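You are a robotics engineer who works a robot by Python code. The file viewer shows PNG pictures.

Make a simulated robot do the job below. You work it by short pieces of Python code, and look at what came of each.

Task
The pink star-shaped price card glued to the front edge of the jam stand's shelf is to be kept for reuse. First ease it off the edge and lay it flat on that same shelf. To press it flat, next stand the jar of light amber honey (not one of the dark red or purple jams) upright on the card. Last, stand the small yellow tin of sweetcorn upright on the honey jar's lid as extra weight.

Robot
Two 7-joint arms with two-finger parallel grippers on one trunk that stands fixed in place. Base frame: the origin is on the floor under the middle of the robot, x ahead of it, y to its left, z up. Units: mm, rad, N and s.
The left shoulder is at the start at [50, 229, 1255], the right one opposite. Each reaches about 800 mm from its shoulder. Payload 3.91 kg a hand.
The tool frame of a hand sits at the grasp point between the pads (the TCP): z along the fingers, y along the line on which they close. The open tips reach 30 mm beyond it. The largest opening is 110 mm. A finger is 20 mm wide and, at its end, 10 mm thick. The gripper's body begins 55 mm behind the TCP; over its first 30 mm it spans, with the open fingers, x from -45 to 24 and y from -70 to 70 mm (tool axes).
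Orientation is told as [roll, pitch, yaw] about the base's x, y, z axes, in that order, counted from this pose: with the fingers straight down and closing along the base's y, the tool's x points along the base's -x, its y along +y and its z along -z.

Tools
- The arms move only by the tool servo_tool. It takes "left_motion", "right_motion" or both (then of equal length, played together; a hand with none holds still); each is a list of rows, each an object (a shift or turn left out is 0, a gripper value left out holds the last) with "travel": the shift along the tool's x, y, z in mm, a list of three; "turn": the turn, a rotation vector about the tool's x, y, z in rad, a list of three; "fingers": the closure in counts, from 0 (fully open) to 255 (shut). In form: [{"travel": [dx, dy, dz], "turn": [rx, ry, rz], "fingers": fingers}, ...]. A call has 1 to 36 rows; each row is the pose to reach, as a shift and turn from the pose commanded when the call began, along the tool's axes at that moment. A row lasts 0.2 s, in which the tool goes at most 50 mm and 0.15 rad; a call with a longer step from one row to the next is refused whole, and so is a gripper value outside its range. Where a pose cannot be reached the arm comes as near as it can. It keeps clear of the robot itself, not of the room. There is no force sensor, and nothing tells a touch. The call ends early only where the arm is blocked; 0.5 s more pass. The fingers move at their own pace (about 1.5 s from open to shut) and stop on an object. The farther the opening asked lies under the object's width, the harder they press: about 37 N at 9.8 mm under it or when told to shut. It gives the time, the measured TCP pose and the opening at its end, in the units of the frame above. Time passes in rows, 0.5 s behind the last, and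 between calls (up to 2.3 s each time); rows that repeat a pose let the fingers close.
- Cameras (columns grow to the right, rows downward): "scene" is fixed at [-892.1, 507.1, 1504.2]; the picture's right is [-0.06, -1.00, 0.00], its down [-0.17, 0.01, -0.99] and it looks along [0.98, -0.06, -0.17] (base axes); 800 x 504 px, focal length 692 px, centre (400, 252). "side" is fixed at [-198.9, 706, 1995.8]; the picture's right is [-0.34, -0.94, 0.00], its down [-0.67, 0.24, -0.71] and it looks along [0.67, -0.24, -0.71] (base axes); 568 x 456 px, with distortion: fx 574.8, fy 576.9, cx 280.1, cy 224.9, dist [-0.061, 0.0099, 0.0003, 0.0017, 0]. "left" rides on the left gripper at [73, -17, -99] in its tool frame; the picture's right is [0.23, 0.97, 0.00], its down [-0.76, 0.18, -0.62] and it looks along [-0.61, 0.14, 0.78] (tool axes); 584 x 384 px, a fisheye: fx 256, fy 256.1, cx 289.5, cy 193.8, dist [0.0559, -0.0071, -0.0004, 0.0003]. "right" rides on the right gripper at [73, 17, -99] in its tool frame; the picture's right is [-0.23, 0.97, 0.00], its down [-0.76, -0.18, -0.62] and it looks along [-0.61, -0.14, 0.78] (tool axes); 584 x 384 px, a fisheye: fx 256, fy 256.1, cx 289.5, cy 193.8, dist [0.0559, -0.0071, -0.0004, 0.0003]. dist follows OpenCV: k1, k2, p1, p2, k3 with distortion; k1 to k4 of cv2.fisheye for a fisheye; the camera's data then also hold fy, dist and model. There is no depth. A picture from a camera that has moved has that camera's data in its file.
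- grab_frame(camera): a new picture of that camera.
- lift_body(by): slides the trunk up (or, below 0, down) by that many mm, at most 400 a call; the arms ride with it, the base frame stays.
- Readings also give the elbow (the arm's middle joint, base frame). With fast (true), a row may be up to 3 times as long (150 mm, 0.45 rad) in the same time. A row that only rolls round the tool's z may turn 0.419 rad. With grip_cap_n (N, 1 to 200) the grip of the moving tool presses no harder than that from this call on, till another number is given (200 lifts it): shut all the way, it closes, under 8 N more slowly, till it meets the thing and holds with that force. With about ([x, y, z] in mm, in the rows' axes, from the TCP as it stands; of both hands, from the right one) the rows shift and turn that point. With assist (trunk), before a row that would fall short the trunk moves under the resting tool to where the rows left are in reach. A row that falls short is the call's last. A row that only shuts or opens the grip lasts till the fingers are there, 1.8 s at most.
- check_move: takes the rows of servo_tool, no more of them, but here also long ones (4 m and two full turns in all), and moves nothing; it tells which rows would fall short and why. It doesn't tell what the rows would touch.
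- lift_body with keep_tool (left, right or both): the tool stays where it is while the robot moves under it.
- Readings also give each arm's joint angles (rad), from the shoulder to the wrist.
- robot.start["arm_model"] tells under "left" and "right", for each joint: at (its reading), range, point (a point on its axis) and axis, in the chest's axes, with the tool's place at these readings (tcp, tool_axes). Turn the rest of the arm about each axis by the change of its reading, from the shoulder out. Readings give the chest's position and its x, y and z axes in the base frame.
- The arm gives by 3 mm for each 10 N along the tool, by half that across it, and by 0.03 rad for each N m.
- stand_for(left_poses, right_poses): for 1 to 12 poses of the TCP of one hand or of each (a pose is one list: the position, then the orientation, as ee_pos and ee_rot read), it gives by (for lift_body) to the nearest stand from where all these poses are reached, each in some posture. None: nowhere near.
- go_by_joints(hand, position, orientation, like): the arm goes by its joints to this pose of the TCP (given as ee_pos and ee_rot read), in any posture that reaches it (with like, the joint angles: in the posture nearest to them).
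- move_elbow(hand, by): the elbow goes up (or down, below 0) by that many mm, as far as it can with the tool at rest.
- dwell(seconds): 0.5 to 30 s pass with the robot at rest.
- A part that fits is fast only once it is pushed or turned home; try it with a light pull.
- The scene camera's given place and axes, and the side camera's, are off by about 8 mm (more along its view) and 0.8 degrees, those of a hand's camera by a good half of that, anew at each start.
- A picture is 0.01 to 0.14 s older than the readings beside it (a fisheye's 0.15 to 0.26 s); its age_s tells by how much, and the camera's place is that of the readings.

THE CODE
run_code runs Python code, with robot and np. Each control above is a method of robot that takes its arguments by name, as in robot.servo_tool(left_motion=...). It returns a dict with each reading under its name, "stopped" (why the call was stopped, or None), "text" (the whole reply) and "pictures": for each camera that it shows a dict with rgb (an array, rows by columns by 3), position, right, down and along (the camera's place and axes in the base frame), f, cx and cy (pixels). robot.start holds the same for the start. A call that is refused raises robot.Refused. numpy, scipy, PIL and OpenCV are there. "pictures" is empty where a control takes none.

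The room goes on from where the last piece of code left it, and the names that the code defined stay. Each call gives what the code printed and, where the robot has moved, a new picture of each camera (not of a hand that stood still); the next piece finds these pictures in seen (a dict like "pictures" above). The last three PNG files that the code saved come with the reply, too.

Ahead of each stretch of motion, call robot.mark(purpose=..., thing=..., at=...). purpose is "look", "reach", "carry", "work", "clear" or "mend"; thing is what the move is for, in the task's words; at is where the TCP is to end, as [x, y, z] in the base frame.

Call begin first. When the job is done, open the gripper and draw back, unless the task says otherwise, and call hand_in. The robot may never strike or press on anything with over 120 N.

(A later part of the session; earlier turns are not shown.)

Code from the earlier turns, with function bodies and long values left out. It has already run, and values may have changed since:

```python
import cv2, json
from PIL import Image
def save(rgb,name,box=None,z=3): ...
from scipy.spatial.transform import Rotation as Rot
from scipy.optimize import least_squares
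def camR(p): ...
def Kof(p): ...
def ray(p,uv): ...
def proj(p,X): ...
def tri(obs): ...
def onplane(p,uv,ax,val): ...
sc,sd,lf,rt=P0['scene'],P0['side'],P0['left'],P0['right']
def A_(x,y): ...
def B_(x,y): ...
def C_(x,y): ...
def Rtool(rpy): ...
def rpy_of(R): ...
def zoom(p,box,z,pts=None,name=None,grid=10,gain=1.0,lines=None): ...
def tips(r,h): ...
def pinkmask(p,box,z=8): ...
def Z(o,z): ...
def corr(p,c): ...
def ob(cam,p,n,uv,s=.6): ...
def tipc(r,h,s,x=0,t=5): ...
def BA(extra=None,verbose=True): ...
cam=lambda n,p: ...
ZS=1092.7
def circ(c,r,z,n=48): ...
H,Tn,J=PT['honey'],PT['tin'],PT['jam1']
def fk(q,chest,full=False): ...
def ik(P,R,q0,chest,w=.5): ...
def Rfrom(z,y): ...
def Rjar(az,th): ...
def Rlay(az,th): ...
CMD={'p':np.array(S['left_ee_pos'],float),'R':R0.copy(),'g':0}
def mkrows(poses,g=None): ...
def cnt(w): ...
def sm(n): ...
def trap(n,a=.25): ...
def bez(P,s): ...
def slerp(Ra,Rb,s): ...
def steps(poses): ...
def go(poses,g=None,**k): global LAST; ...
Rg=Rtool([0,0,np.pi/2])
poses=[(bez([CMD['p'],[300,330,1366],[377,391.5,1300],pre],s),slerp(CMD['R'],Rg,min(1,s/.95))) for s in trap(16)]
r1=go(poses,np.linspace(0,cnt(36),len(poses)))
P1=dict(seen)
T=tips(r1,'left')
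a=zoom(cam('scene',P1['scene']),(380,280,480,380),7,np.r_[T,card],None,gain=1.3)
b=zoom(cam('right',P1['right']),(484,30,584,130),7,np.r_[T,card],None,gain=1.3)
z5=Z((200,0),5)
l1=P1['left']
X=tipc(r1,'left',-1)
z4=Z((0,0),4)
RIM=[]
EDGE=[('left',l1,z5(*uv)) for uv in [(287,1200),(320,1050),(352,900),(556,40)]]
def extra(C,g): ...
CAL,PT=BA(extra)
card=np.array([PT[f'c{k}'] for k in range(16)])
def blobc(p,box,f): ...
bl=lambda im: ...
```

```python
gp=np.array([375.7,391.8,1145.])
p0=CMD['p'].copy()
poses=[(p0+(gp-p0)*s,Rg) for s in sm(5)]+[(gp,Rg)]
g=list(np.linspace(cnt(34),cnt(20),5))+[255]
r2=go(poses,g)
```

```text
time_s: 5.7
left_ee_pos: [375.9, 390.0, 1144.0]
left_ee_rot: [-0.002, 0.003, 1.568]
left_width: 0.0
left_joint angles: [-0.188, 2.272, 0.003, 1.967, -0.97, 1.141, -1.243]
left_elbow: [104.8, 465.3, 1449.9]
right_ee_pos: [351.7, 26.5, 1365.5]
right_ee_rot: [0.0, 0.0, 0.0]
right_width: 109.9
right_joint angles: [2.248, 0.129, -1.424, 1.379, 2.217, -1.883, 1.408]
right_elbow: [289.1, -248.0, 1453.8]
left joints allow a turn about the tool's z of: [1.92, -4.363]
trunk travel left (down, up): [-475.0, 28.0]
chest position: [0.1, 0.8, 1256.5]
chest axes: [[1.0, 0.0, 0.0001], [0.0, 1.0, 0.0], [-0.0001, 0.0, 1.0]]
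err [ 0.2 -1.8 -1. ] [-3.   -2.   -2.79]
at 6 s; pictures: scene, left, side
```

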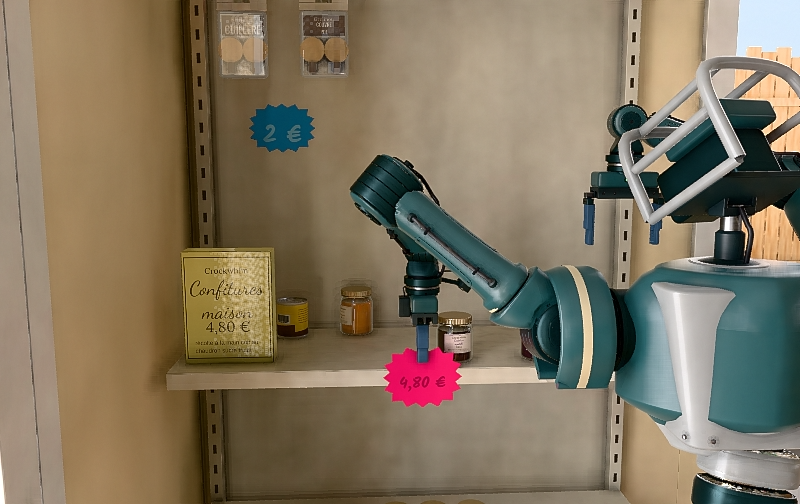

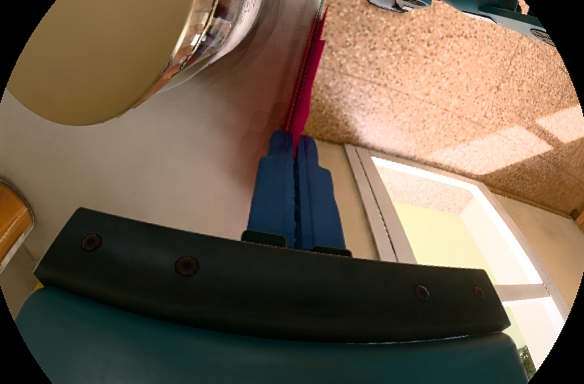

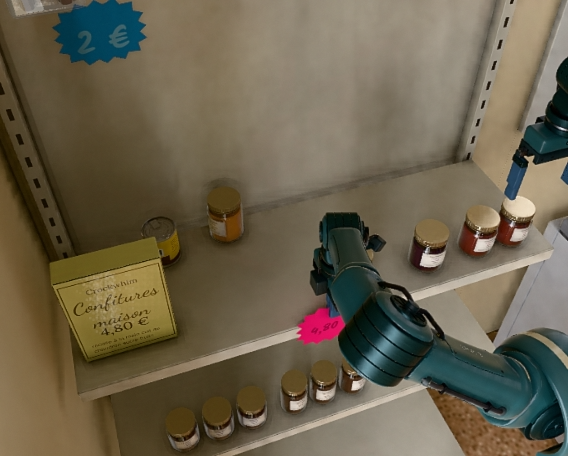

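```python
P2=dict(seen)
piv=np.array([376.,391.5,1064.])
def peel(a,dx):
    Q=Rot.from_rotvec([0,-np.radians(a),0]).as_matrix();return piv+Q@(gp-piv)+[-dx,0,0],Q@Rg
poses=[peel(7*s,3*s) for s in trap(10)]
robot.mark(purpose='work',thing='pink star-shaped price card',at=[float(v) for v in poses[-1][0]])
r3=go(poses,255)
```

```text
time_s: 7.9
left_ee_pos: [362.3, 390.3, 1144.2]
left_ee_rot: [-0.126, 0.001, 1.568]
left_width: 0.0
left_joint angles: [-0.017, 2.238, -0.122, 2.093, -1.068, 1.038, -1.185]
left_elbow: [73.5, 472.3, 1445.8]
right_ee_pos: [351.8, 26.5, 1365.5]
right_ee_rot: [0.0, 0.0, 0.0]
right_width: 109.9
right_joint angles: [2.248, 0.129, -1.422, 1.379, 2.217, -1.883, 1.408]
right_elbow: [289.1, -248.0, 1453.8]
left joints allow a turn about the tool's z of: [1.92, -4.363]
trunk travel left (down, up): [-475.0, 28.0]
chest position: [0.2, 0.8, 1256.5]
chest axes: [[1.0, 0.0, 0.0], [0.0, 1.0, 0.0], [0.0, 0.0, 1.0]]
err [-0.53 -1.5  -0.16] [-1.01 -3.83 -2.79]
at 8 s; pictures: scene, left, side
```

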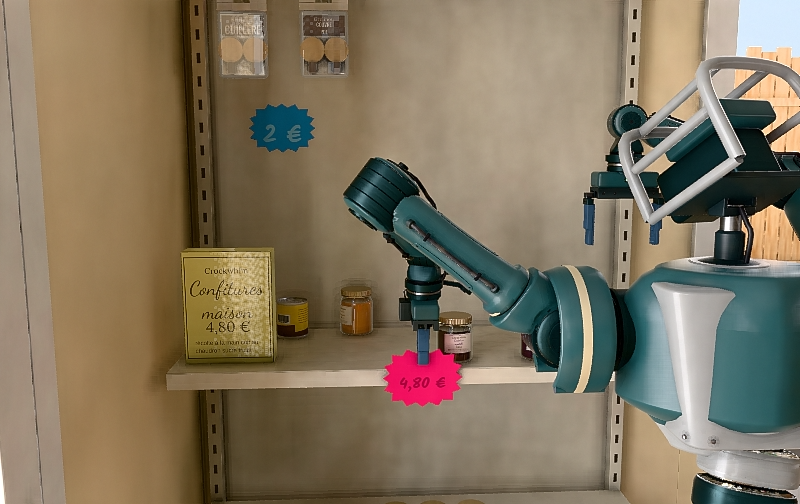

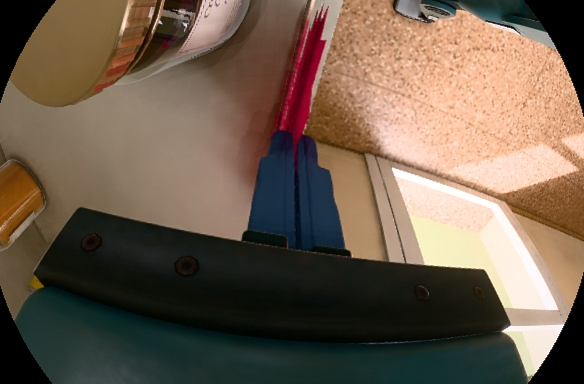

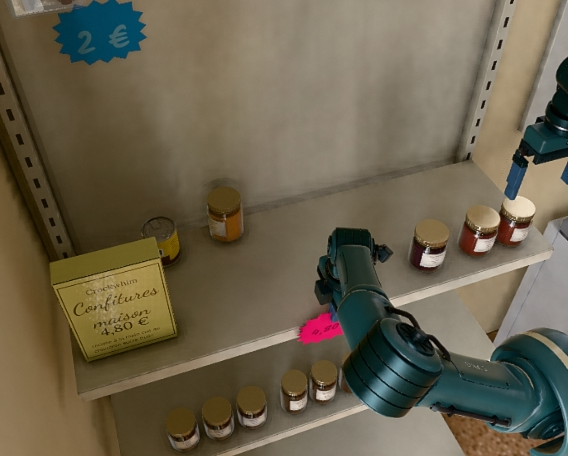

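```python
P3=dict(seen);P3['right']=robot.grab_frame(camera='right')['pictures']['right']
cardp=card.copy();cardp[:,0]=375.7
cardT=(cardp-np.array(r2['left_ee_pos']))@Rtool(r2['left_ee_rot'])
print(cardT)
def cardat(r): return np.array(r['left_ee_pos'])+cardT@Rtool(r['left_ee_rot']).T
a=zoom(cam('left',P2['left']),(240,0,360,190),6,cardat(r2),None,gain=1.6);b=zoom(cam('left',P3['left']),(240,0,360,190),6,cardat(r3),None,gain=1.6)
Image.fromarray(np.concatenate([a,b],1)).save('a.png')
a=zoom(cam('scene',P3['scene']),(375,320,475,420),7,cardat(r3),None,gain=1.3);b=zoom(cam('right',P3['right']),(450,15,570,115),7,cardat(r3),None,gain=1.3)
Image.fromarray(np.concatenate([a,b],1)).save('b.png')
```

```text
[[ 72.25   0.12  62.72]
 [ 70.34   0.18  88.04]
 [ 55.99   0.26 110.38]
 [ 28.05   0.36 121.47]
 [ -3.17   0.45 123.54]
 [-32.12   0.53 121.55]
 [-59.84   0.59 109.95]
 [-74.3    0.58  87.69]
 [-76.14   0.54  64.25]
 [-73.91   0.49  39.7 ]
 [-59.58   0.4   16.51]
 [-31.88   0.3    4.93]
 [ -1.21   0.21   2.82]
 [ 29.55   0.13   4.98]
 [ 56.49   0.07  16.26]
 [ 71.16   0.08  38.77]]
at 8 s; pictures: a.png, b.png
```

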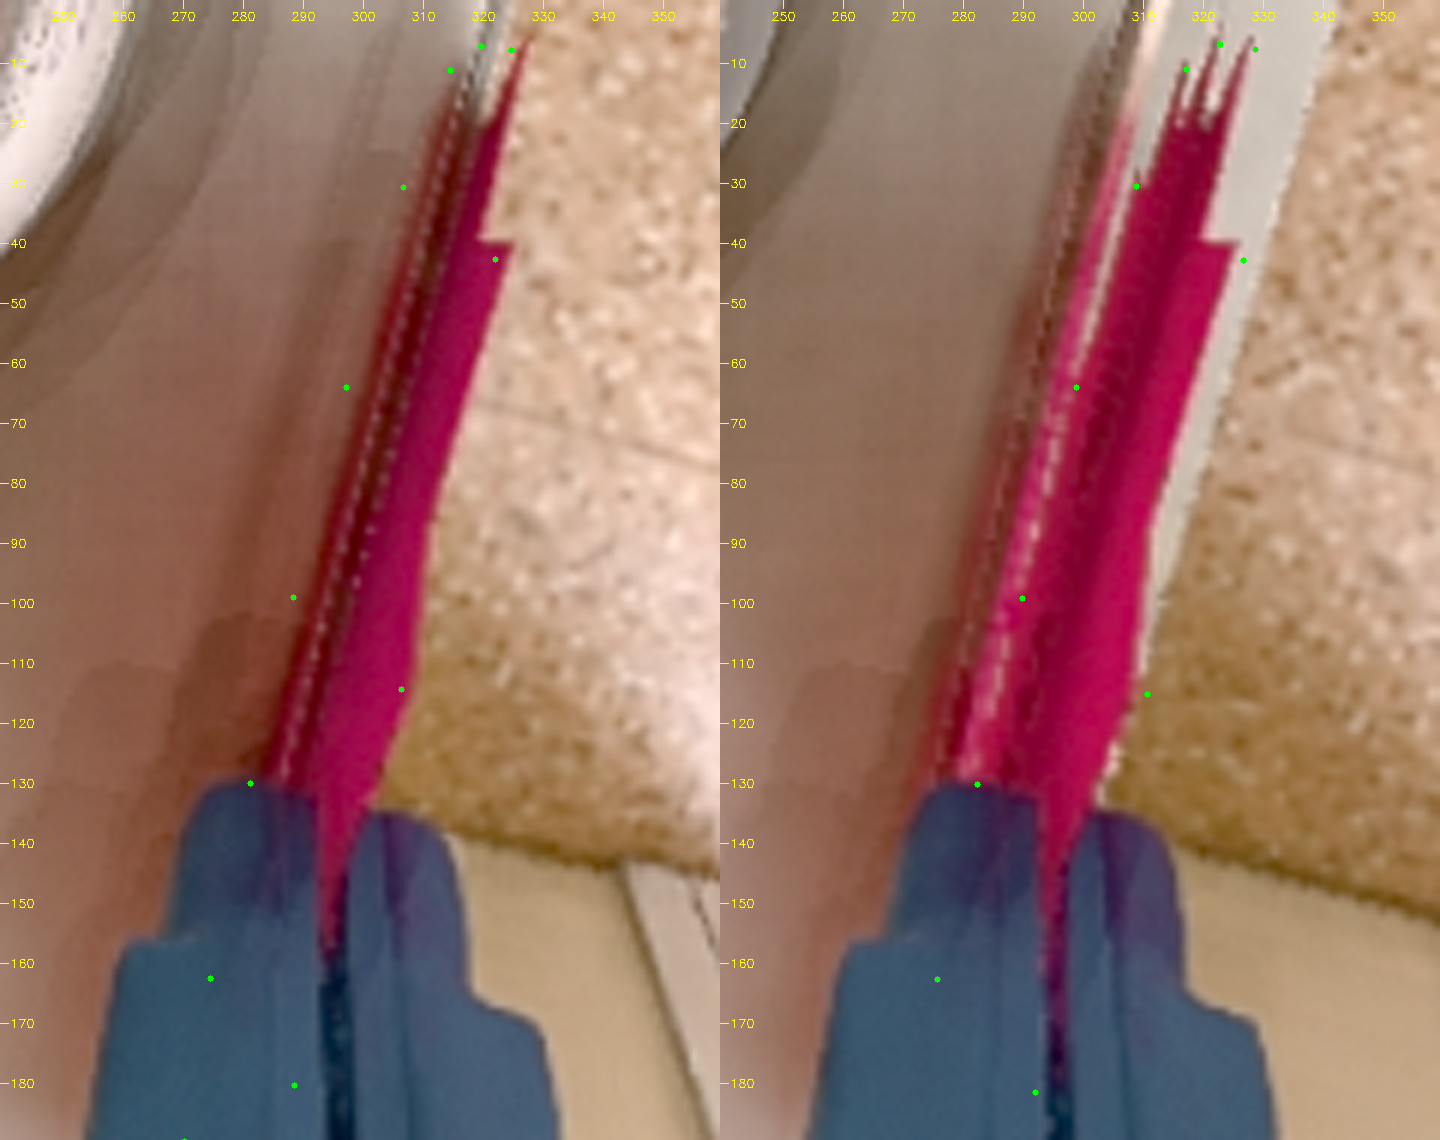

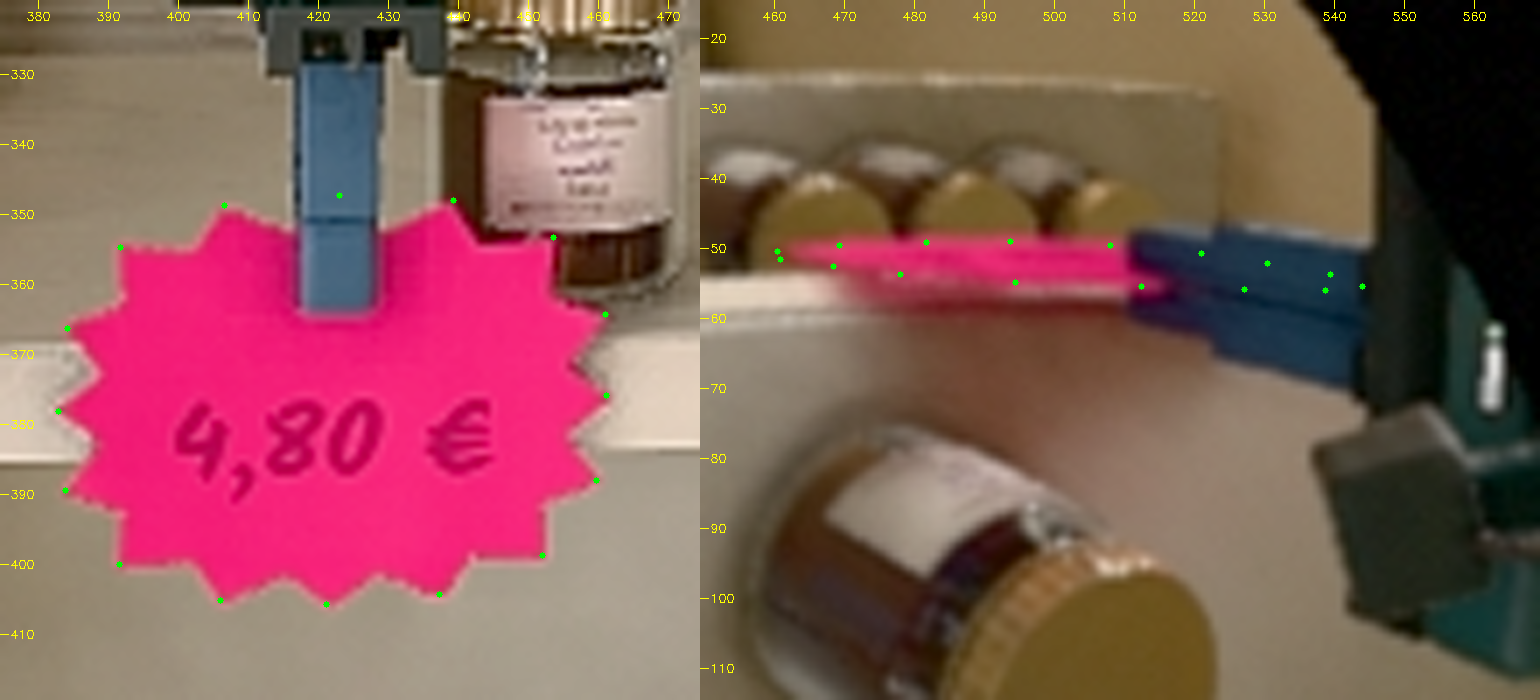

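```python
ZS=1095.0
H,Tn,J=PT['honey'],PT['tin'],PT['jam1']
cardT[:,1]=0
CC=np.array([520.,465.,ZS]);al=-30;u=np.array([np.cos(np.radians(al)),np.sin(np.radians(al)),0]);UP=np.array([0,0,1.])
Rl=Rlay(al,45)
pl=CC+60.3*u+2*UP-Rl@[-2,0,123.5]
print(pl)
def boxpts(x,y,z,n=4): return np.array([[a,b,c] for a in np.linspace(*x,n) for b in np.linspace(*y,2*n) for c in np.linspace(*z,n)])
def handpts(w):
    P=[boxpts((-45,24),(-62,62),(-110,-55)),boxpts((55,95),(-37,3),(-125,-80),2),boxpts((-12,12),(-w/2-16,w/2+16),(-65,-45),2)]
    for s in(-1,1): P+=[boxpts((-10,10),(s*w/2,s*(w/2+10)),(0,30),2),boxpts((-11,11),(s*w/2,s*(w/2+15)),(-50,3),3)]
    t=np.linspace(0,2*np.pi,12,endpoint=False)
    P+=[np.c_[rr*np.cos(t),rr*np.sin(t),np.full(12,z)] for z,rr in((-120,40),(-150,42),(-190,55),(-230,45))]
    return np.concatenate(P)
def dbox(X,lo,hi):
    d=np.maximum(np.array(lo)-X,X-np.array(hi));return np.linalg.norm(np.maximum(d,0),axis=1)+np.minimum(d.max(1),0)
def dcyl(X,c,r,z0,z1):
    d=np.c_[np.linalg.norm(X[:,:2]-c[:2],axis=1)-r,np.maximum(z0-X[:,2],X[:,2]-z1)];return np.linalg.norm(np.maximum(d,0),axis=1)+np.minimum(d.max(1),0)
OB={'shelf':lambda X:dbox(X,(376,-125,1064),(705,870,ZS)),'jam1':lambda X:dcyl(X,J,38,ZS,1184),'sign':lambda X:dbox(X,(434,675,ZS),(487,850,1316)),'wall':lambda X:736-X[:,0],'honey':lambda X:dcyl(X,H,38,ZS,1193),'tin':lambda X:dcyl(X,Tn,35.5,ZS,1174)}
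def clear(poses,pts):
    for k,f in OB.items():
        d=np.array([f(p+(pts[i] if isinstance(pts,list) else pts)@R.T).min() for i,(p,R) in enumerate(poses)]);print(k,np.round(d).astype(int) if d.min()<40 else round(d.min()))
Rend0=Rot.from_rotvec([0,0,np.radians(150)]).as_matrix()@Rg
t0=Rot.from_matrix(CMD['R']@Rg.T).as_rotvec();t1=Rot.from_matrix(Rl@Rend0.T).as_rotvec();print(t0,t1)
def ss(x): x=np.clip(x,0,1);return x*x*(3-2*x)
def lin(x,a=.2):
    t=np.linspace(0,1,501);v=np.minimum(1,np.minimum(t,1-t)/a);s=np.cumsum(v);s/=s[-1];return np.interp(x,t,s)
n=32;poses=[]
ctrl=[CMD['p'],[305,395,1150],[315,400,1270],[350,470,1270],[470,490,1270],pl+[0,0,45],pl]
for t,s in zip(np.arange(1,n+1)/n,trap(n,.2)):
    k=lin((t-.08)/.82);k2=lin((t-.25)/.68)
    poses.append((bez(ctrl,s),Rot.from_rotvec(t0*(1-k2)+t1*k2).as_matrix()@Rot.from_rotvec([0,0,np.radians(150)*k]).as_matrix()@Rg))
print(steps(poses));print('card');clear(poses,cardT);print('hand');clear(poses,handpts(2))
print(robot.check_move(left_motion=mkrows(poses))['text'])
```

```text
[ 497.59  480.25 1184.33]
[ 0.   -0.12  0.  ] [-0.39 -0.68  0.  ]
(np.float64(14.3), 0.132, 32)
card
shelf [ 6  8 10 14 18 19 17 13  7 10  9 18 21 27 28 32 34 36 37 37 37 35 34 31 28 24 18 12  7  4  2  2]
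jam1 [34 36 39 43 46 48 44 39 32 26 22 22 28 39 54 69 79 81 78 70 64 55 50 48 48 50 51 52 53 53 53 53]
sign 159
wall 143
honey [260 262 266 273 283 294 302 303 298 286 271 253 234 214 193 173 153 133 115  99  84  72  62  55  49  44  41  39  38  38  38  38]
tin 121
hand
shelf [ 21  21  23  27  36  47  58  69  80  90 100 108 113 118 122 124 126 126 125 122 118 114 108 102  95  87  79  71  66  62  61  60]
jam1 [ 26  27  29  34  43  55  70  80  84  87  89  89  88  89  90  93  96  99  99 100 102 105 108 111 113 115 116 113 110 108 108 107]
sign 55
wall 208
honey 105
tin 143
every row is in reach
at 8 s; pictures: scene, side
```

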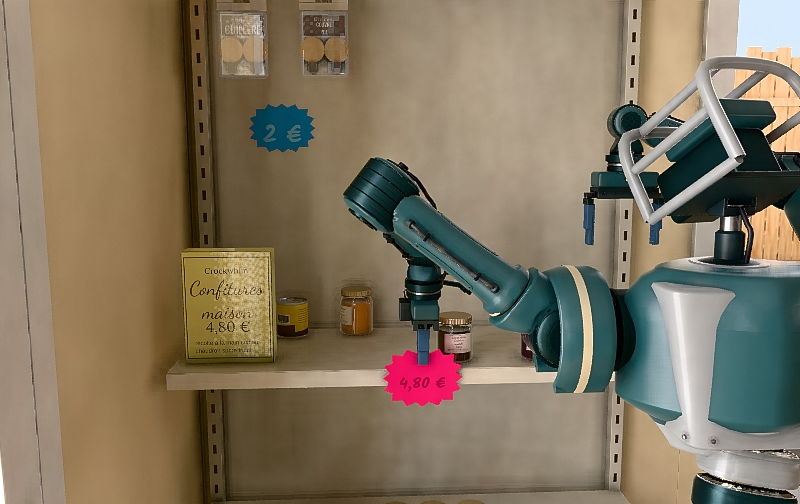

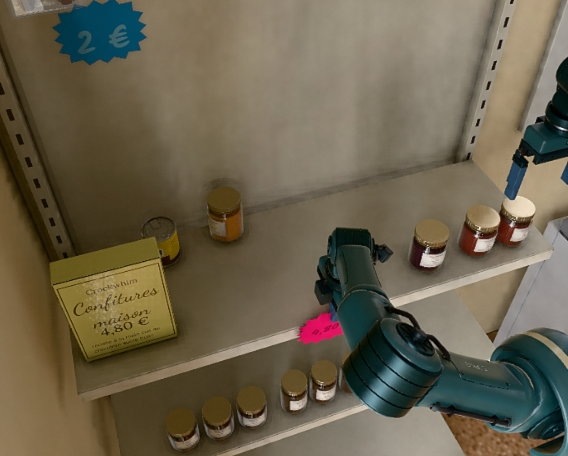

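```python
cardB=np.array([[x,0,z] for x in np.linspace(-77,73,16) for z in np.linspace(3,123.5,13)])
n=30;poses=[]
ctrl=[CMD['p'],[285,395,1150],[295,400,1320],[350,470,1285],[470,490,1270],pl+[0,0,50],pl]
for t,s in zip(np.arange(1,n+1)/n,trap(n,.2)):
    k=lin((t-.12)/.80,.15);k2=lin((t-.28)/.65)
    poses.append((bez(ctrl,s),Rot.from_rotvec(t0*(1-k2)+t1*k2).as_matrix()@Rot.from_rotvec([0,0,np.radians(150)*k]).as_matrix()@Rg))
print(steps(poses));print('card');clear(poses,cardB);print('hand');clear(poses,handpts(2))
txt=robot.check_move(left_motion=mkrows(poses))['text'];print(txt)
dsh=[OB['shelf'](p+cardB@R.T).min() for p,R in poses];dj=[OB['jam1'](p+cardB@R.T).min() for p,R in poses]
if min(dsh[4:22])>13 and min(dj)>20 and steps(poses)[1]<.149 and 'every row' in txt:
    robot.mark(purpose='carry',thing='pink star-shaped price card',at=[float(v) for v in pl])
    r4=go(poses,255)
```

```text
(np.float64(17.0), 0.137, 30)
card
shelf [ 4  7 13 22 29 31 28 21 14 23 34 42 46 45 42 36 30 28 25 23 21 19 18 17 15 12  8  4  2  2]
jam1 [33 36 43 52 58 61 56 48 40 31 24 22 28 42 61 76 83 82 72 61 53 50 50 50 50 50 51 51 51 51]
sign 141
wall 126
honey [259 262 269 278 289 301 311 313 307 291 271 249 225 201 176 152 128 106  85  67  52  40  30  24  21  19  19  19  19  19]
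tin 120
hand
shelf [ 21  21  25  33  47  63  79  94 107 118 127 135 138 141 142 141 139 135 130 124 117 109 101  92  83  74  67  63  61  60]
jam1 [ 26  27  31  39  52  69  87  93  96  99 103 104 103 103 103 104 107 105 105 106 107 109 112 114 116 114 110 108 108 107]
sign 55
wall 208
honey 105
tin 143
every row is in reach
time_s: 14.1
left_ee_pos: [498.2, 477.5, 1184.6]
left_ee_rot: [0.785, 0.001, -2.097]
left_width: 0.0
left_joint angles: [-0.176, 2.087, -0.162, 1.552, -0.335, 0.707, 0.536]
left_elbow: [95.4, 499.1, 1398.7]
right_ee_pos: [351.7, 26.5, 1365.5]
right_ee_rot: [0.0, 0.0, 0.0]
right_width: 109.9
right_joint angles: [2.248, 0.129, -1.422, 1.379, 2.217, -1.883, 1.408]
right_elbow: [289.1, -248.0, 1453.8]
left joints allow a turn about the tool's z of: [3.84, -3.142]
trunk travel left (down, up): [-475.0, 28.0]
chest position: [0.1, 0.7, 1256.3]
chest axes: [[1.0, 0.0, 0.0001], [0.0, 1.0, 0.0001], [-0.0001, -0.0001, 1.0]]
err [ 0.61 -2.75  0.27] [ 1.06 -0.16 -2.6 ]
at 14 s; pictures: scene, left, side
```

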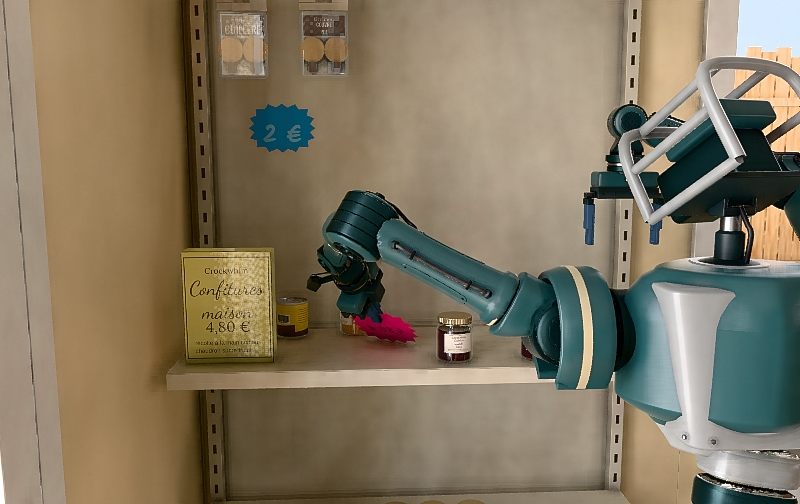

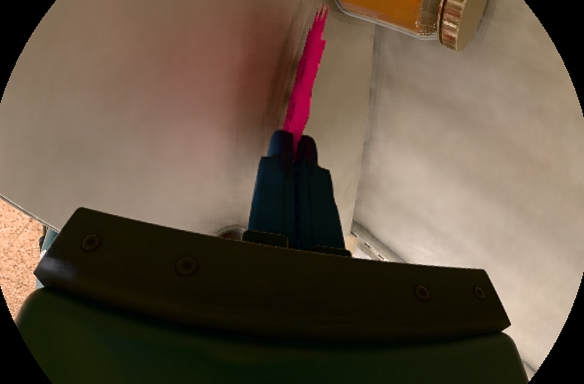

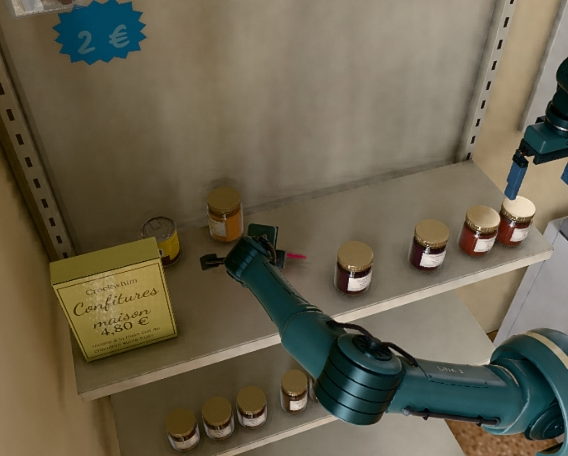

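```python
P4=dict(seen);P4['right']=robot.grab_frame(camera='right')['pictures']['right']
print(cardat(r4)[3:6])
Ls=[circ(H,34.5,H[2]),circ(H,37.5,ZS),circ(H,37.5,ZS+75),np.linspace([703,-125,ZS],[703,870,ZS],60),np.linspace([376,-125,ZS],[377,870,ZS],60)]
zoom(cam('left',P4['left']),(240,0,520,200),5,cardat(r4),'a.png',gain=1.5,lines=Ls)
a=zoom(cam('scene',P4['scene']),(330,280,430,380),7,np.r_[cardat(r4),tips(r4,'left')],None,gain=1.4);b=zoom(cam('right',P4['right']),(474,80,584,180),7,cardat(r4),None,gain=1.4)
Image.fromarray(np.concatenate([a,b],1)).save('b.png')
```

```text
[[ 586.58  458.71 1098.7 ]
 [ 572.16  430.98 1097.21]
 [ 556.4   406.65 1098.59]]
at 14 s; pictures: a.png, b.png
```

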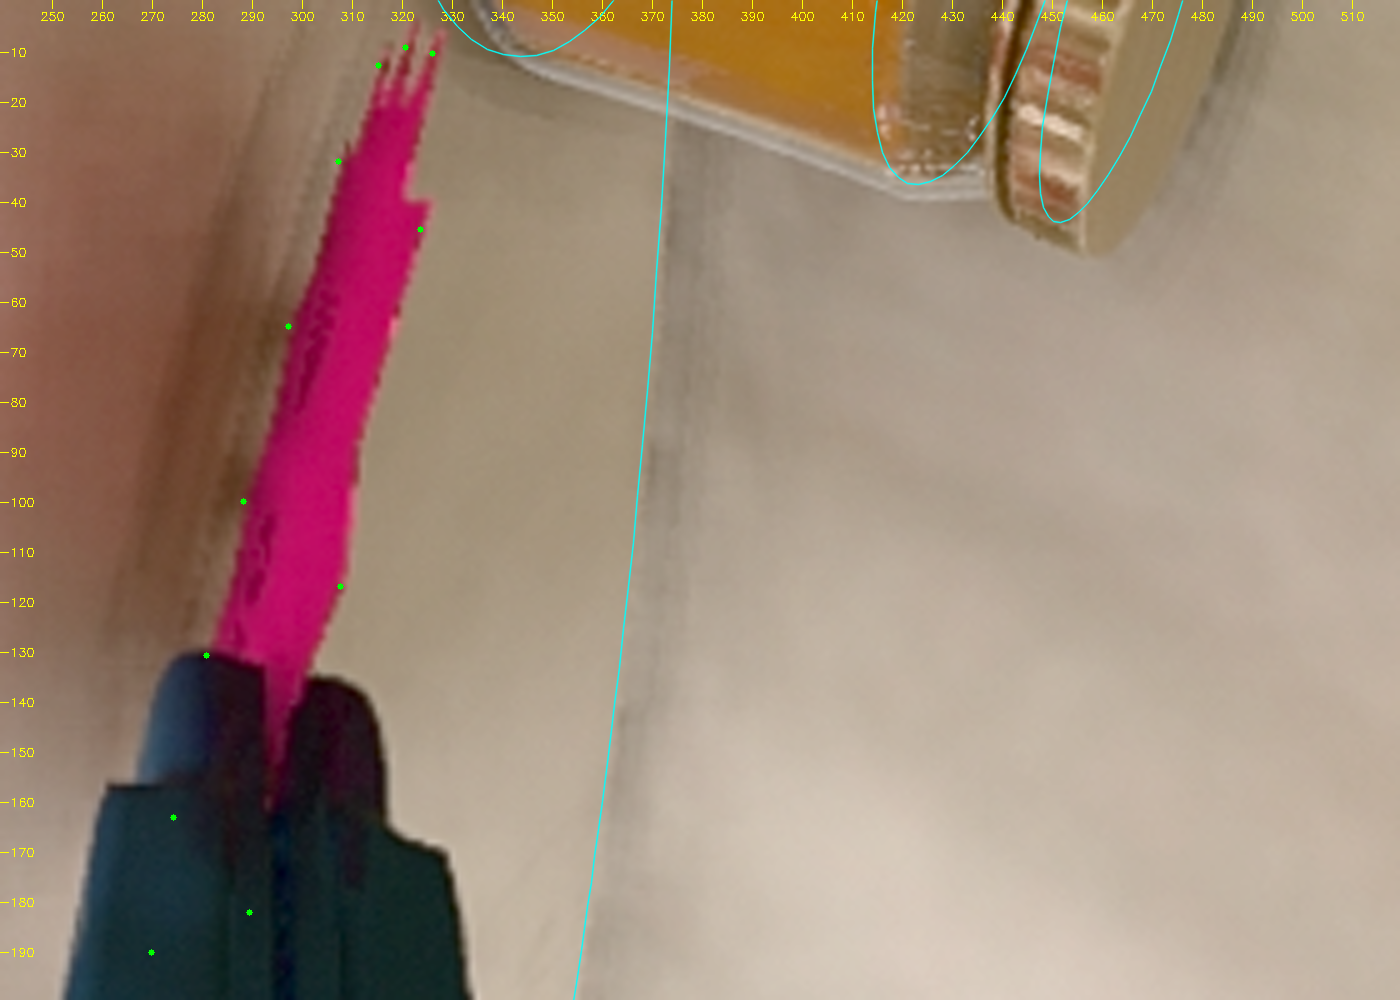

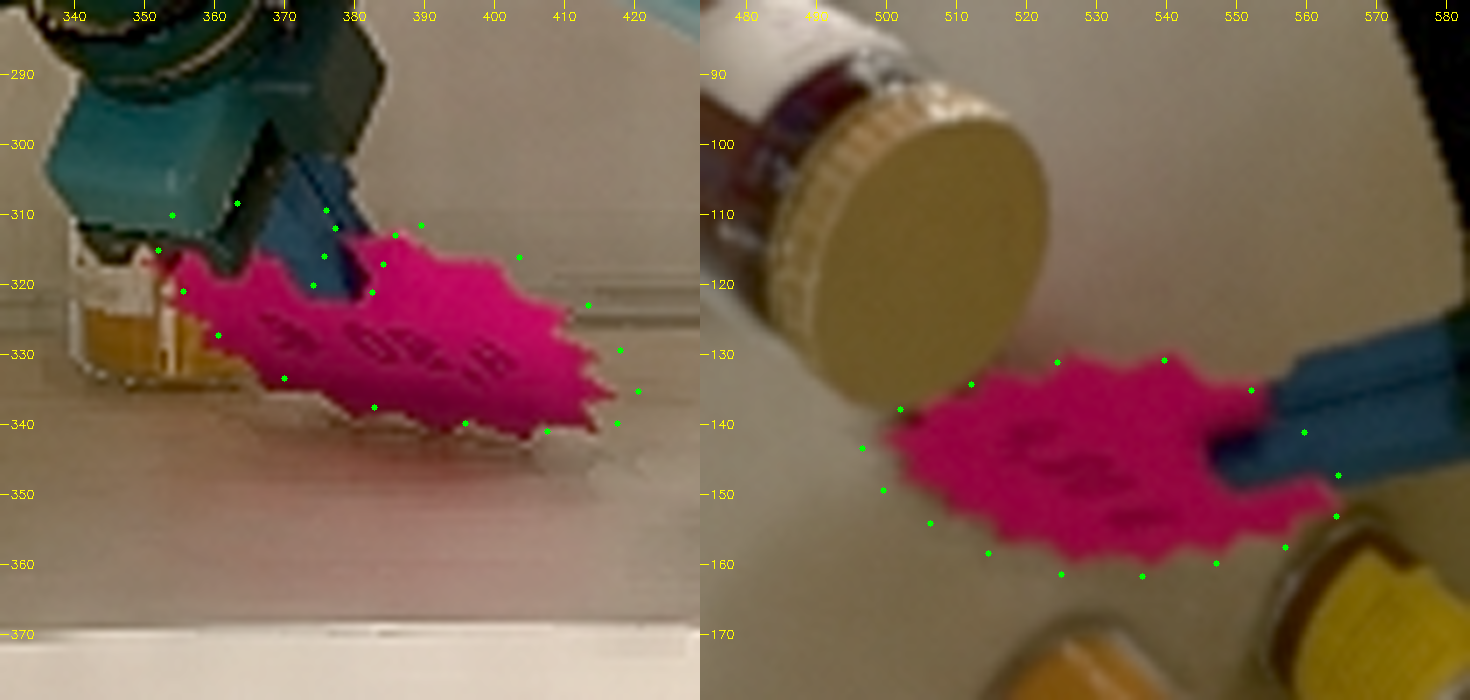

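```python
nn=Rl[:,1];p0=CMD['p'].copy()
pa=p0-26.5*nn
poses=[];g=[]
for i in range(1,12):
    s=ss((i-1)/10.);poses.append((p0-26.5*nn*s-u*3*s,Rl));g.append(cnt(min(98,9.8*i)))
pb=poses[-1][0]
for s in sm(6):
    poses.append((bez([pb,pb-u*25,pb-u*32+UP*25],s),Rl));g.append(cnt(98))
print(steps(poses));clear(poses,[handpts(110*(1-x/255)) for x in g])
robot.mark(purpose='carry',thing='pink star-shaped price card',at=[float(v) for v in poses[-1][0]])
r5=go(poses,g)
```

```text
(np.float64(10.0), 0.0, 17)
shelf [58 54 49 43 37 31 25 19 13  8  8  8  9 14 21 29 33]
jam1 107
sign 42
wall 197
honey 96
tin 143
time_s: 18.4
left_ee_pos: [449.4, 504.5, 1189.5]
left_ee_rot: [0.79, 0.001, -2.095]
left_width: 97.8
left_joint angles: [0.119, 2.077, -0.44, 1.613, -0.339, 0.768, 0.469]
left_elbow: [52.3, 505.7, 1398.1]
right_ee_pos: [351.9, 26.6, 1365.4]
right_ee_rot: [0.0, 0.0, 0.0]
right_width: 109.9
right_joint angles: [2.248, 0.129, -1.422, 1.379, 2.217, -1.883, 1.408]
right_elbow: [289.1, -248.0, 1453.8]
left joints allow a turn about the tool's z of: [3.84, -3.316]
trunk travel left (down, up): [-475.0, 28.0]
chest position: [0.2, 0.8, 1256.2]
chest axes: [[1.0, 0.0, -0.0001], [0.0, 1.0, 0.0], [0.0001, 0.0, 1.0]]
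err [-1.65 -2.62 -1.09] [-1.44 -4.48 -0.61]
at 18 s; pictures: scene, left, side
```

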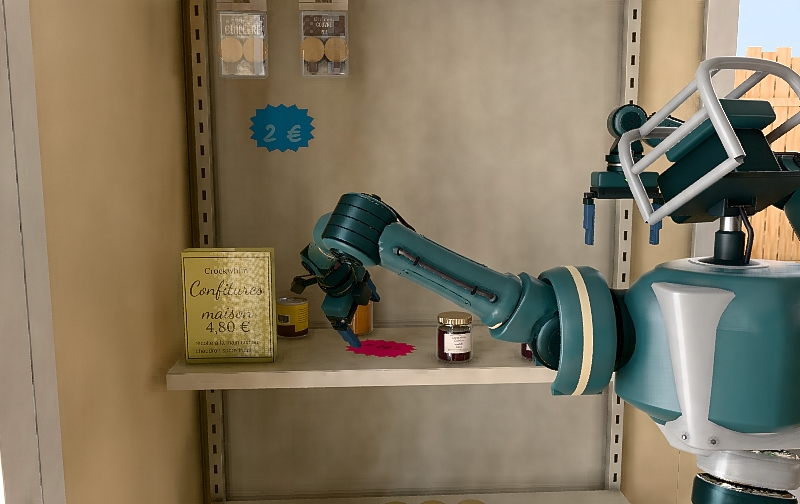

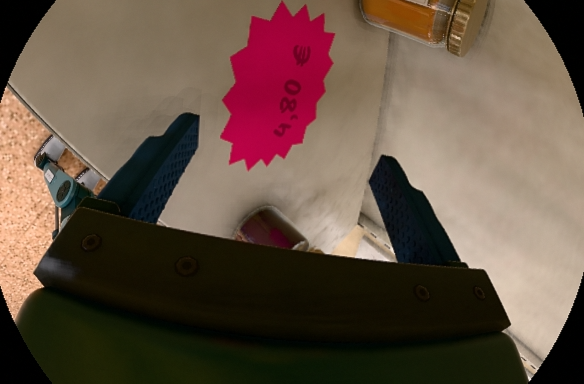

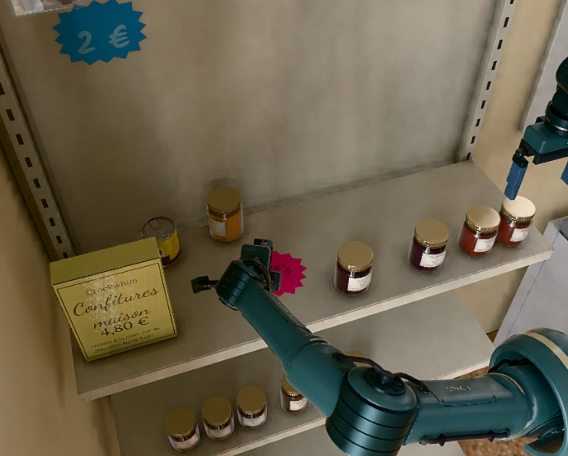

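```python
P5=dict(seen);P5['right']=robot.grab_frame(camera='right')['pictures']['right']
# card outline, 32 corners, in its own plane
ct=np.c_[cardT[:,0]-cardT[:,0].mean(),cardT[:,2]-cardT[:,2].mean()]
ct=(np.abs(ct)+np.abs(ct[(8-np.arange(16))%16])+np.abs(ct[(-np.arange(16))%16])+np.abs(ct[(8+np.arange(16))%16]))/4*np.sign(np.round(ct/10))
print(ct[:5])
poly=np.array([v for k in range(16) for v in (ct[k],(ct[k]+ct[(k+1)%16])/2*.865)])
def cardpoly(v):
    x,y,z,a=v;e1=np.array([-np.sin(a),np.cos(a),0]);e2=np.array([np.cos(a),np.sin(a),0]);return np.array([x,y,z])+np.outer(poly[:,0],e1)+np.outer(poly[:,1],e2)
def dpoly(Q,pts):
    A=Q;B=np.roll(Q,-1,0);d=B-A;t=np.clip(((pts[:,None]-A)*d).sum(2)/(d*d).sum(1),0,1);return np.linalg.norm(pts[:,None]-(A+t[...,None]*d),axis=2).min(1)
def pinkc(p,box,thr=55,z=6):
    im=cv2.resize(p['rgb'][box[1]:box[3],box[0]:box[2]],None,fx=z,fy=z,interpolation=cv2.INTER_CUBIC).astype(float)
    s=im[...,0]-im[...,1];thr=(np.median(s[s>70])+np.median(s[s<40]))/2
    c=max(cv2.findContours((s>thr).astype(np.uint8),cv2.RETR_EXTERNAL,cv2.CHAIN_APPROX_NONE)[0],key=len)[::6,0,:]
    return (c+.5)/z-.5+np.array(box[:2])
cl5=pinkc(P5['left'],(210,0,345,180));cr5=pinkc(P5['right'],(480,100,570,175));cs5=pinkc(P5['scene'],(340,333,425,365));cd5=pinkc(P5['side'],(260,240,315,305))
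for n,c_ in [('left',cl5),('right',cr5),('scene',cs5),('side',cd5)]:
    pc=cam(n,P5[n])
    s=least_squares(lambda v:dpoly(proj(pc,cardpoly([v[0],v[1],ZS+1,v[2]])),c_),[515,468,-.52],loss='cauchy',f_scale=.7,x_scale=[1,1,.02]);print(n,s.x,np.median(s.fun))
pc=cam('left',P5['left'])
s=least_squares(lambda v:dpoly(proj(pc,cardpoly(v)),cl5),[515,468,ZS,-.52],loss='cauchy',x_scale=[1,1,1,.02]);print('free z',s.x,np.median(s.fun));cv=s.x
zoom(pc,(200,0,510,190),5,None,'a.png',gain=1.5,lines=Ls+[cardpoly(cv)[np.r_[0:32,0]]])
a=zoom(cam('scene',P5['scene']),(325,270,425,370),7,tips(r5,'left'),None,gain=1.4,lines=[cardpoly(cv)]);b=zoom(cam('right',P5['right']),(474,100,584,230),6,tips(r5,'left'),None,gain=1.4,lines=Ls[:2]+[cardpoly(cv)])
Image.fromarray(np.concatenate([a,b[:700]],1)).save('b.png')
```

```text
[[74.19  0.  ]
 [72.43 24.32]
 [57.98 46.89]
 [30.4  58.28]
 [ 0.   60.36]]
left [525.6  461.06  -0.53] 0.7013235557125433
right [521.35 467.6   -0.53] 0.37558483601446113
scene [519.93 466.88  -0.51] 0.2912067557712688
side [521.14 467.03  -0.52] 0.33200290747308014
free z [ 523.87  462.96 1098.77   -0.53] 0.2513308573444191
at 18 s; pictures: a.png, b.png
```

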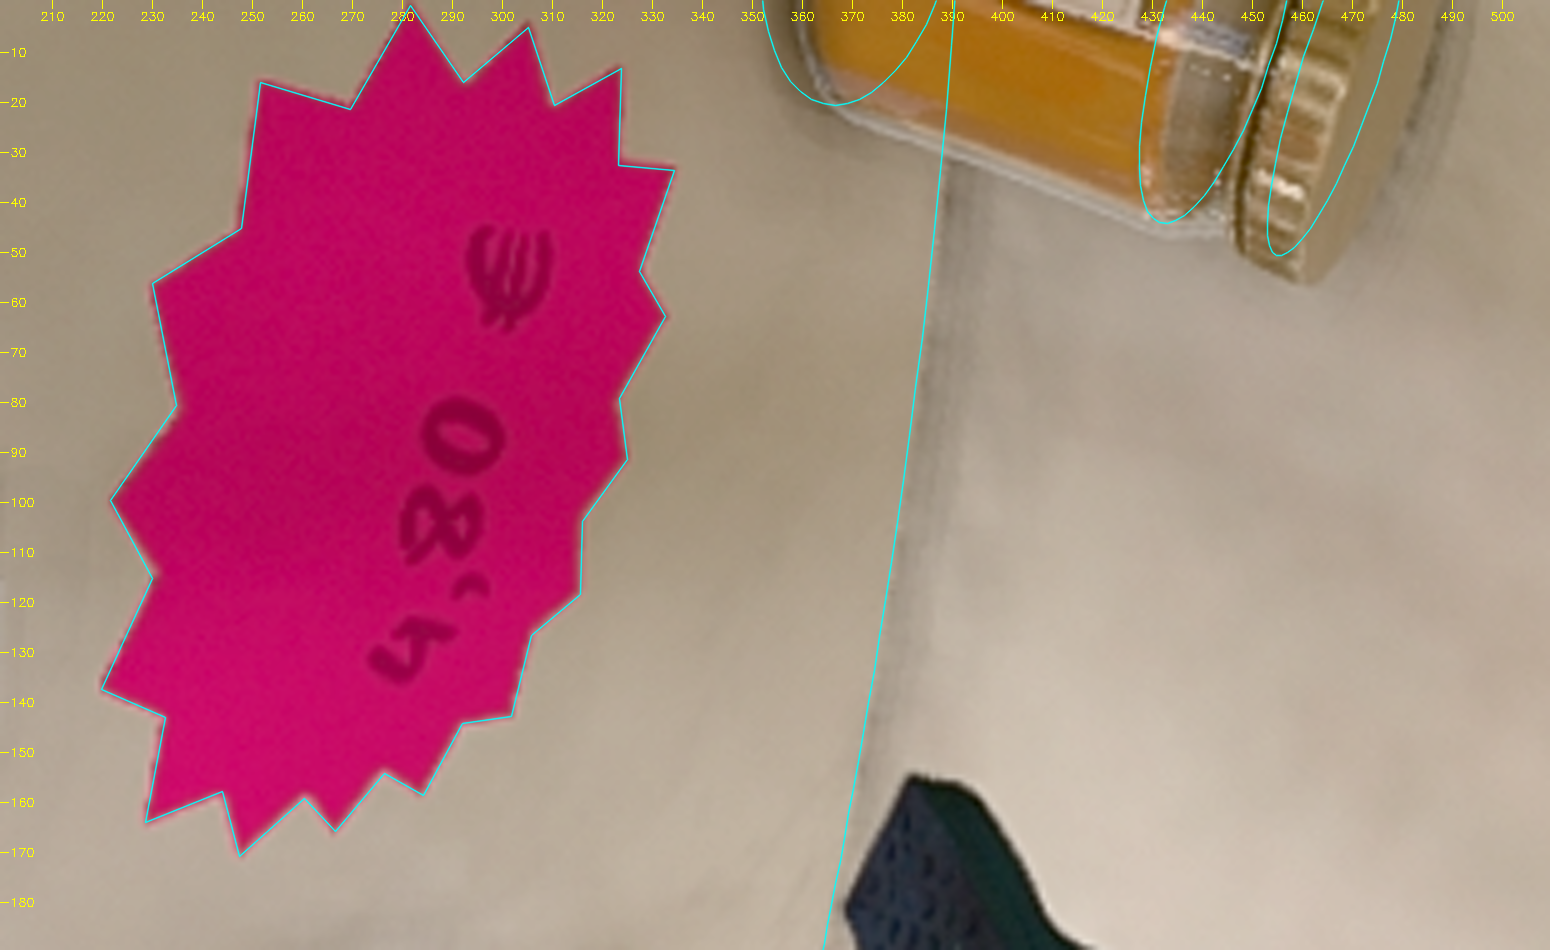

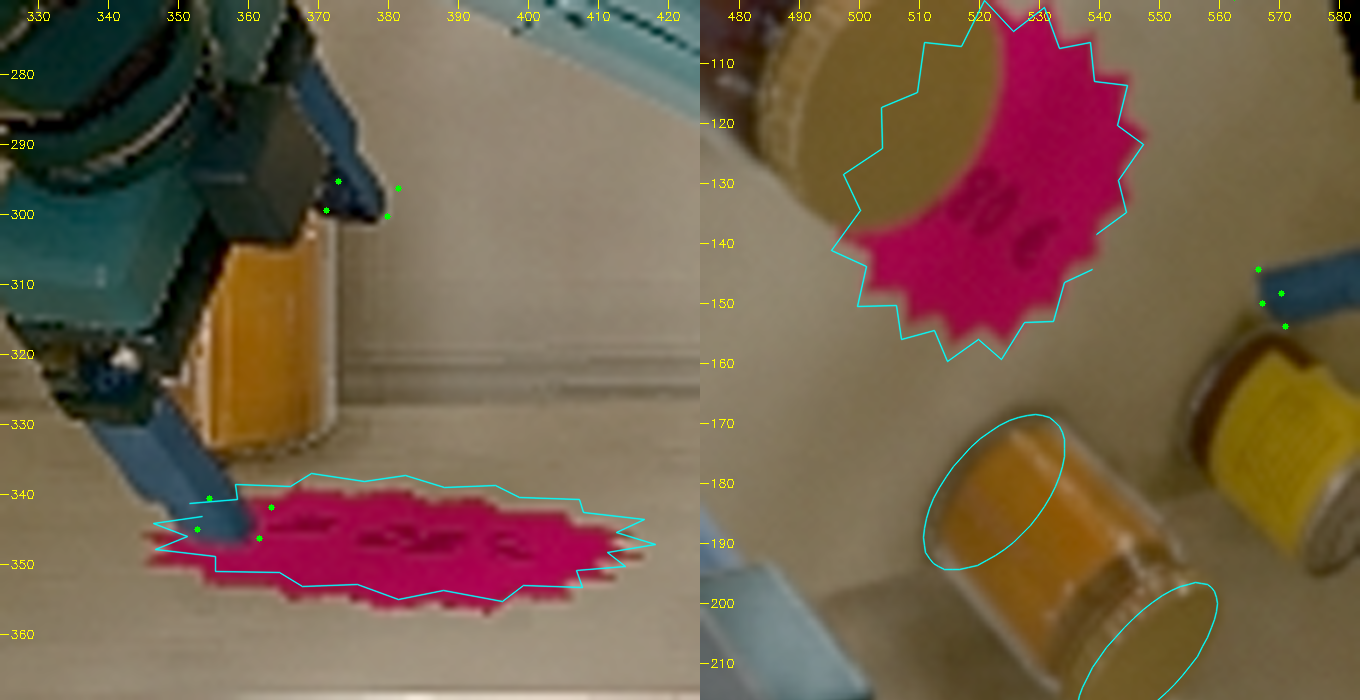

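```python
CARD=cv.copy()
Rh=Rjar(10,40)
Hh=np.array([666.5,514,1098+59.])
hg=Hh-10*Rh[:,2];hp=hg-65*Rh[:,2]
n=12;p0=CMD['p'].copy();Ra=CMD['R'].copy()
poses=[(bez([p0,p0+[30,0,35],hp-45*Rh[:,2],hp],s),slerp(Ra,Rh,lin(t/.92,.25))) for t,s in zip(np.arange(1,n+1)/n,trap(n,.35))]
print(steps(poses),hp,hg);clear(poses,handpts(100))
txt=robot.check_move(left_motion=mkrows(poses+[(hg,Rh)]))['text'];print(txt)
if 'every row' in txt and steps(poses)[1]<.149:
    robot.mark(purpose='reach',thing='jar of light amber honey',at=[float(v) for v in hg])
    r6=go(poses,cnt(98))
```

```text
(np.float64(24.4), 0.144, 12) [ 609.92  504.02 1205.21] [ 658.96  512.67 1163.43]
shelf [33 36 45 56 66 75 81 85 86 85 84 83]
jam1 102
sign 42
wall 87
honey [120 119 114 104  89  73  57  43  27  18  15  15]
tin 61
every row is in reach
time_s: 21.1
left_ee_pos: [610.3, 502.5, 1204.3]
left_ee_rot: [0.001, 0.875, -2.968]
left_width: 97.9
left_joint angles: [-0.569, 2.435, -0.012, 1.41, -0.787, 0.251, 0.168]
left_elbow: [197.1, 429.7, 1444.2]
right_ee_pos: [351.7, 26.3, 1365.5]
right_ee_rot: [0.0, 0.0, 0.0]
right_width: 109.9
right_joint angles: [2.248, 0.129, -1.422, 1.379, 2.217, -1.883, 1.408]
right_elbow: [289.1, -248.0, 1453.8]
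left joints allow a turn about the tool's z of: [3.491, -3.316]
trunk travel left (down, up): [-475.0, 28.0]
chest position: [0.0, 0.6, 1256.1]
chest axes: [[1.0, 0.0, 0.0002], [0.0, 1.0, 0.0001], [-0.0002, -0.0001, 1.0]]
err [ 0.38 -1.52 -0.91] [-0.23 -2.41 -1.71]
at 21 s; pictures: scene, left, side
```

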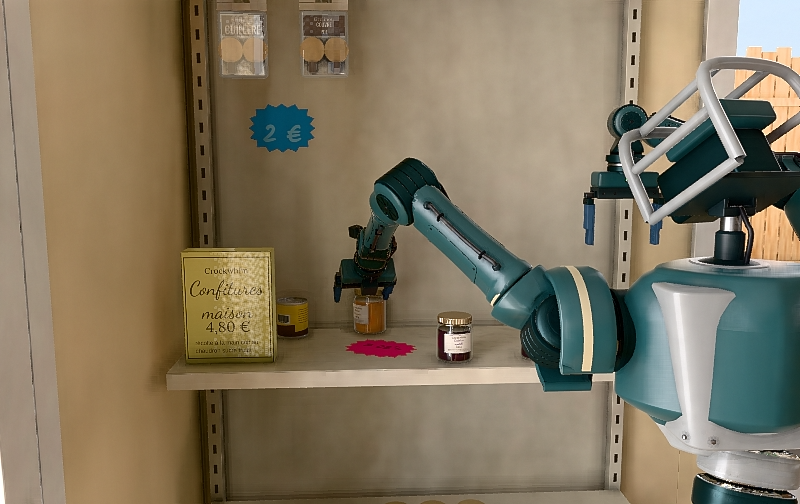

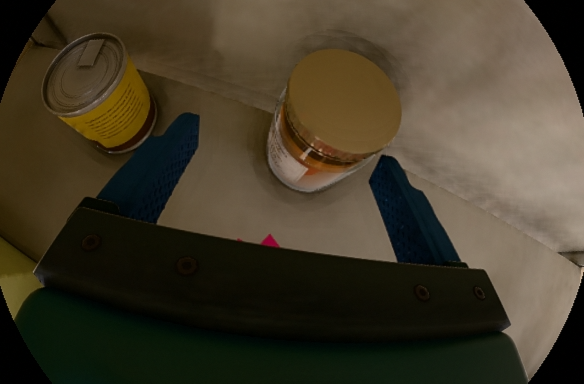

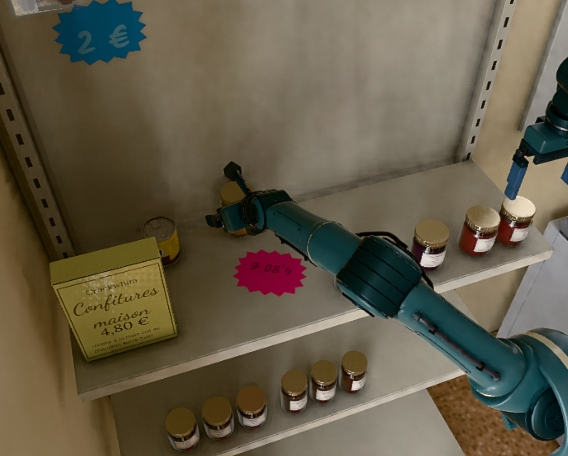

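```python
P6=dict(seen);P6['right']=robot.grab_frame(camera='right')['pictures']['right']
Lh=[circ(H,34.5,H[2]),circ(H,37.5,ZS),circ(Tn,35,Tn[2]),circ(Tn,35,ZS)]
zoom(cam('left',P6['left']),(20,10,430,220),4,tips(r6,'left'),'a.png',gain=1.6,lines=Lh)
a=zoom(cam('scene',P5['scene']),(320,255,410,345),8,None,None,gain=1.4,lines=Lh);b=zoom(cam('scene',P6['scene']),(320,255,410,345),8,tips(r6,'left'),None,gain=1.4,lines=Lh)
Image.fromarray(np.concatenate([a,b],1)).save('b.png')
a=zoom(cam('side',P6['side']),(190,160,280,250),8,tips(r6,'left'),None,gain=1.4,lines=Lh);b=zoom(cam('right',P6['right']),(490,145,580,235),8,tips(r6,'left'),None,gain=1.4,lines=Lh)
Image.fromarray(np.concatenate([a,b],1)).save('c.png')
```

```text
at 21 s; pictures: a.png, b.png, c.png
```

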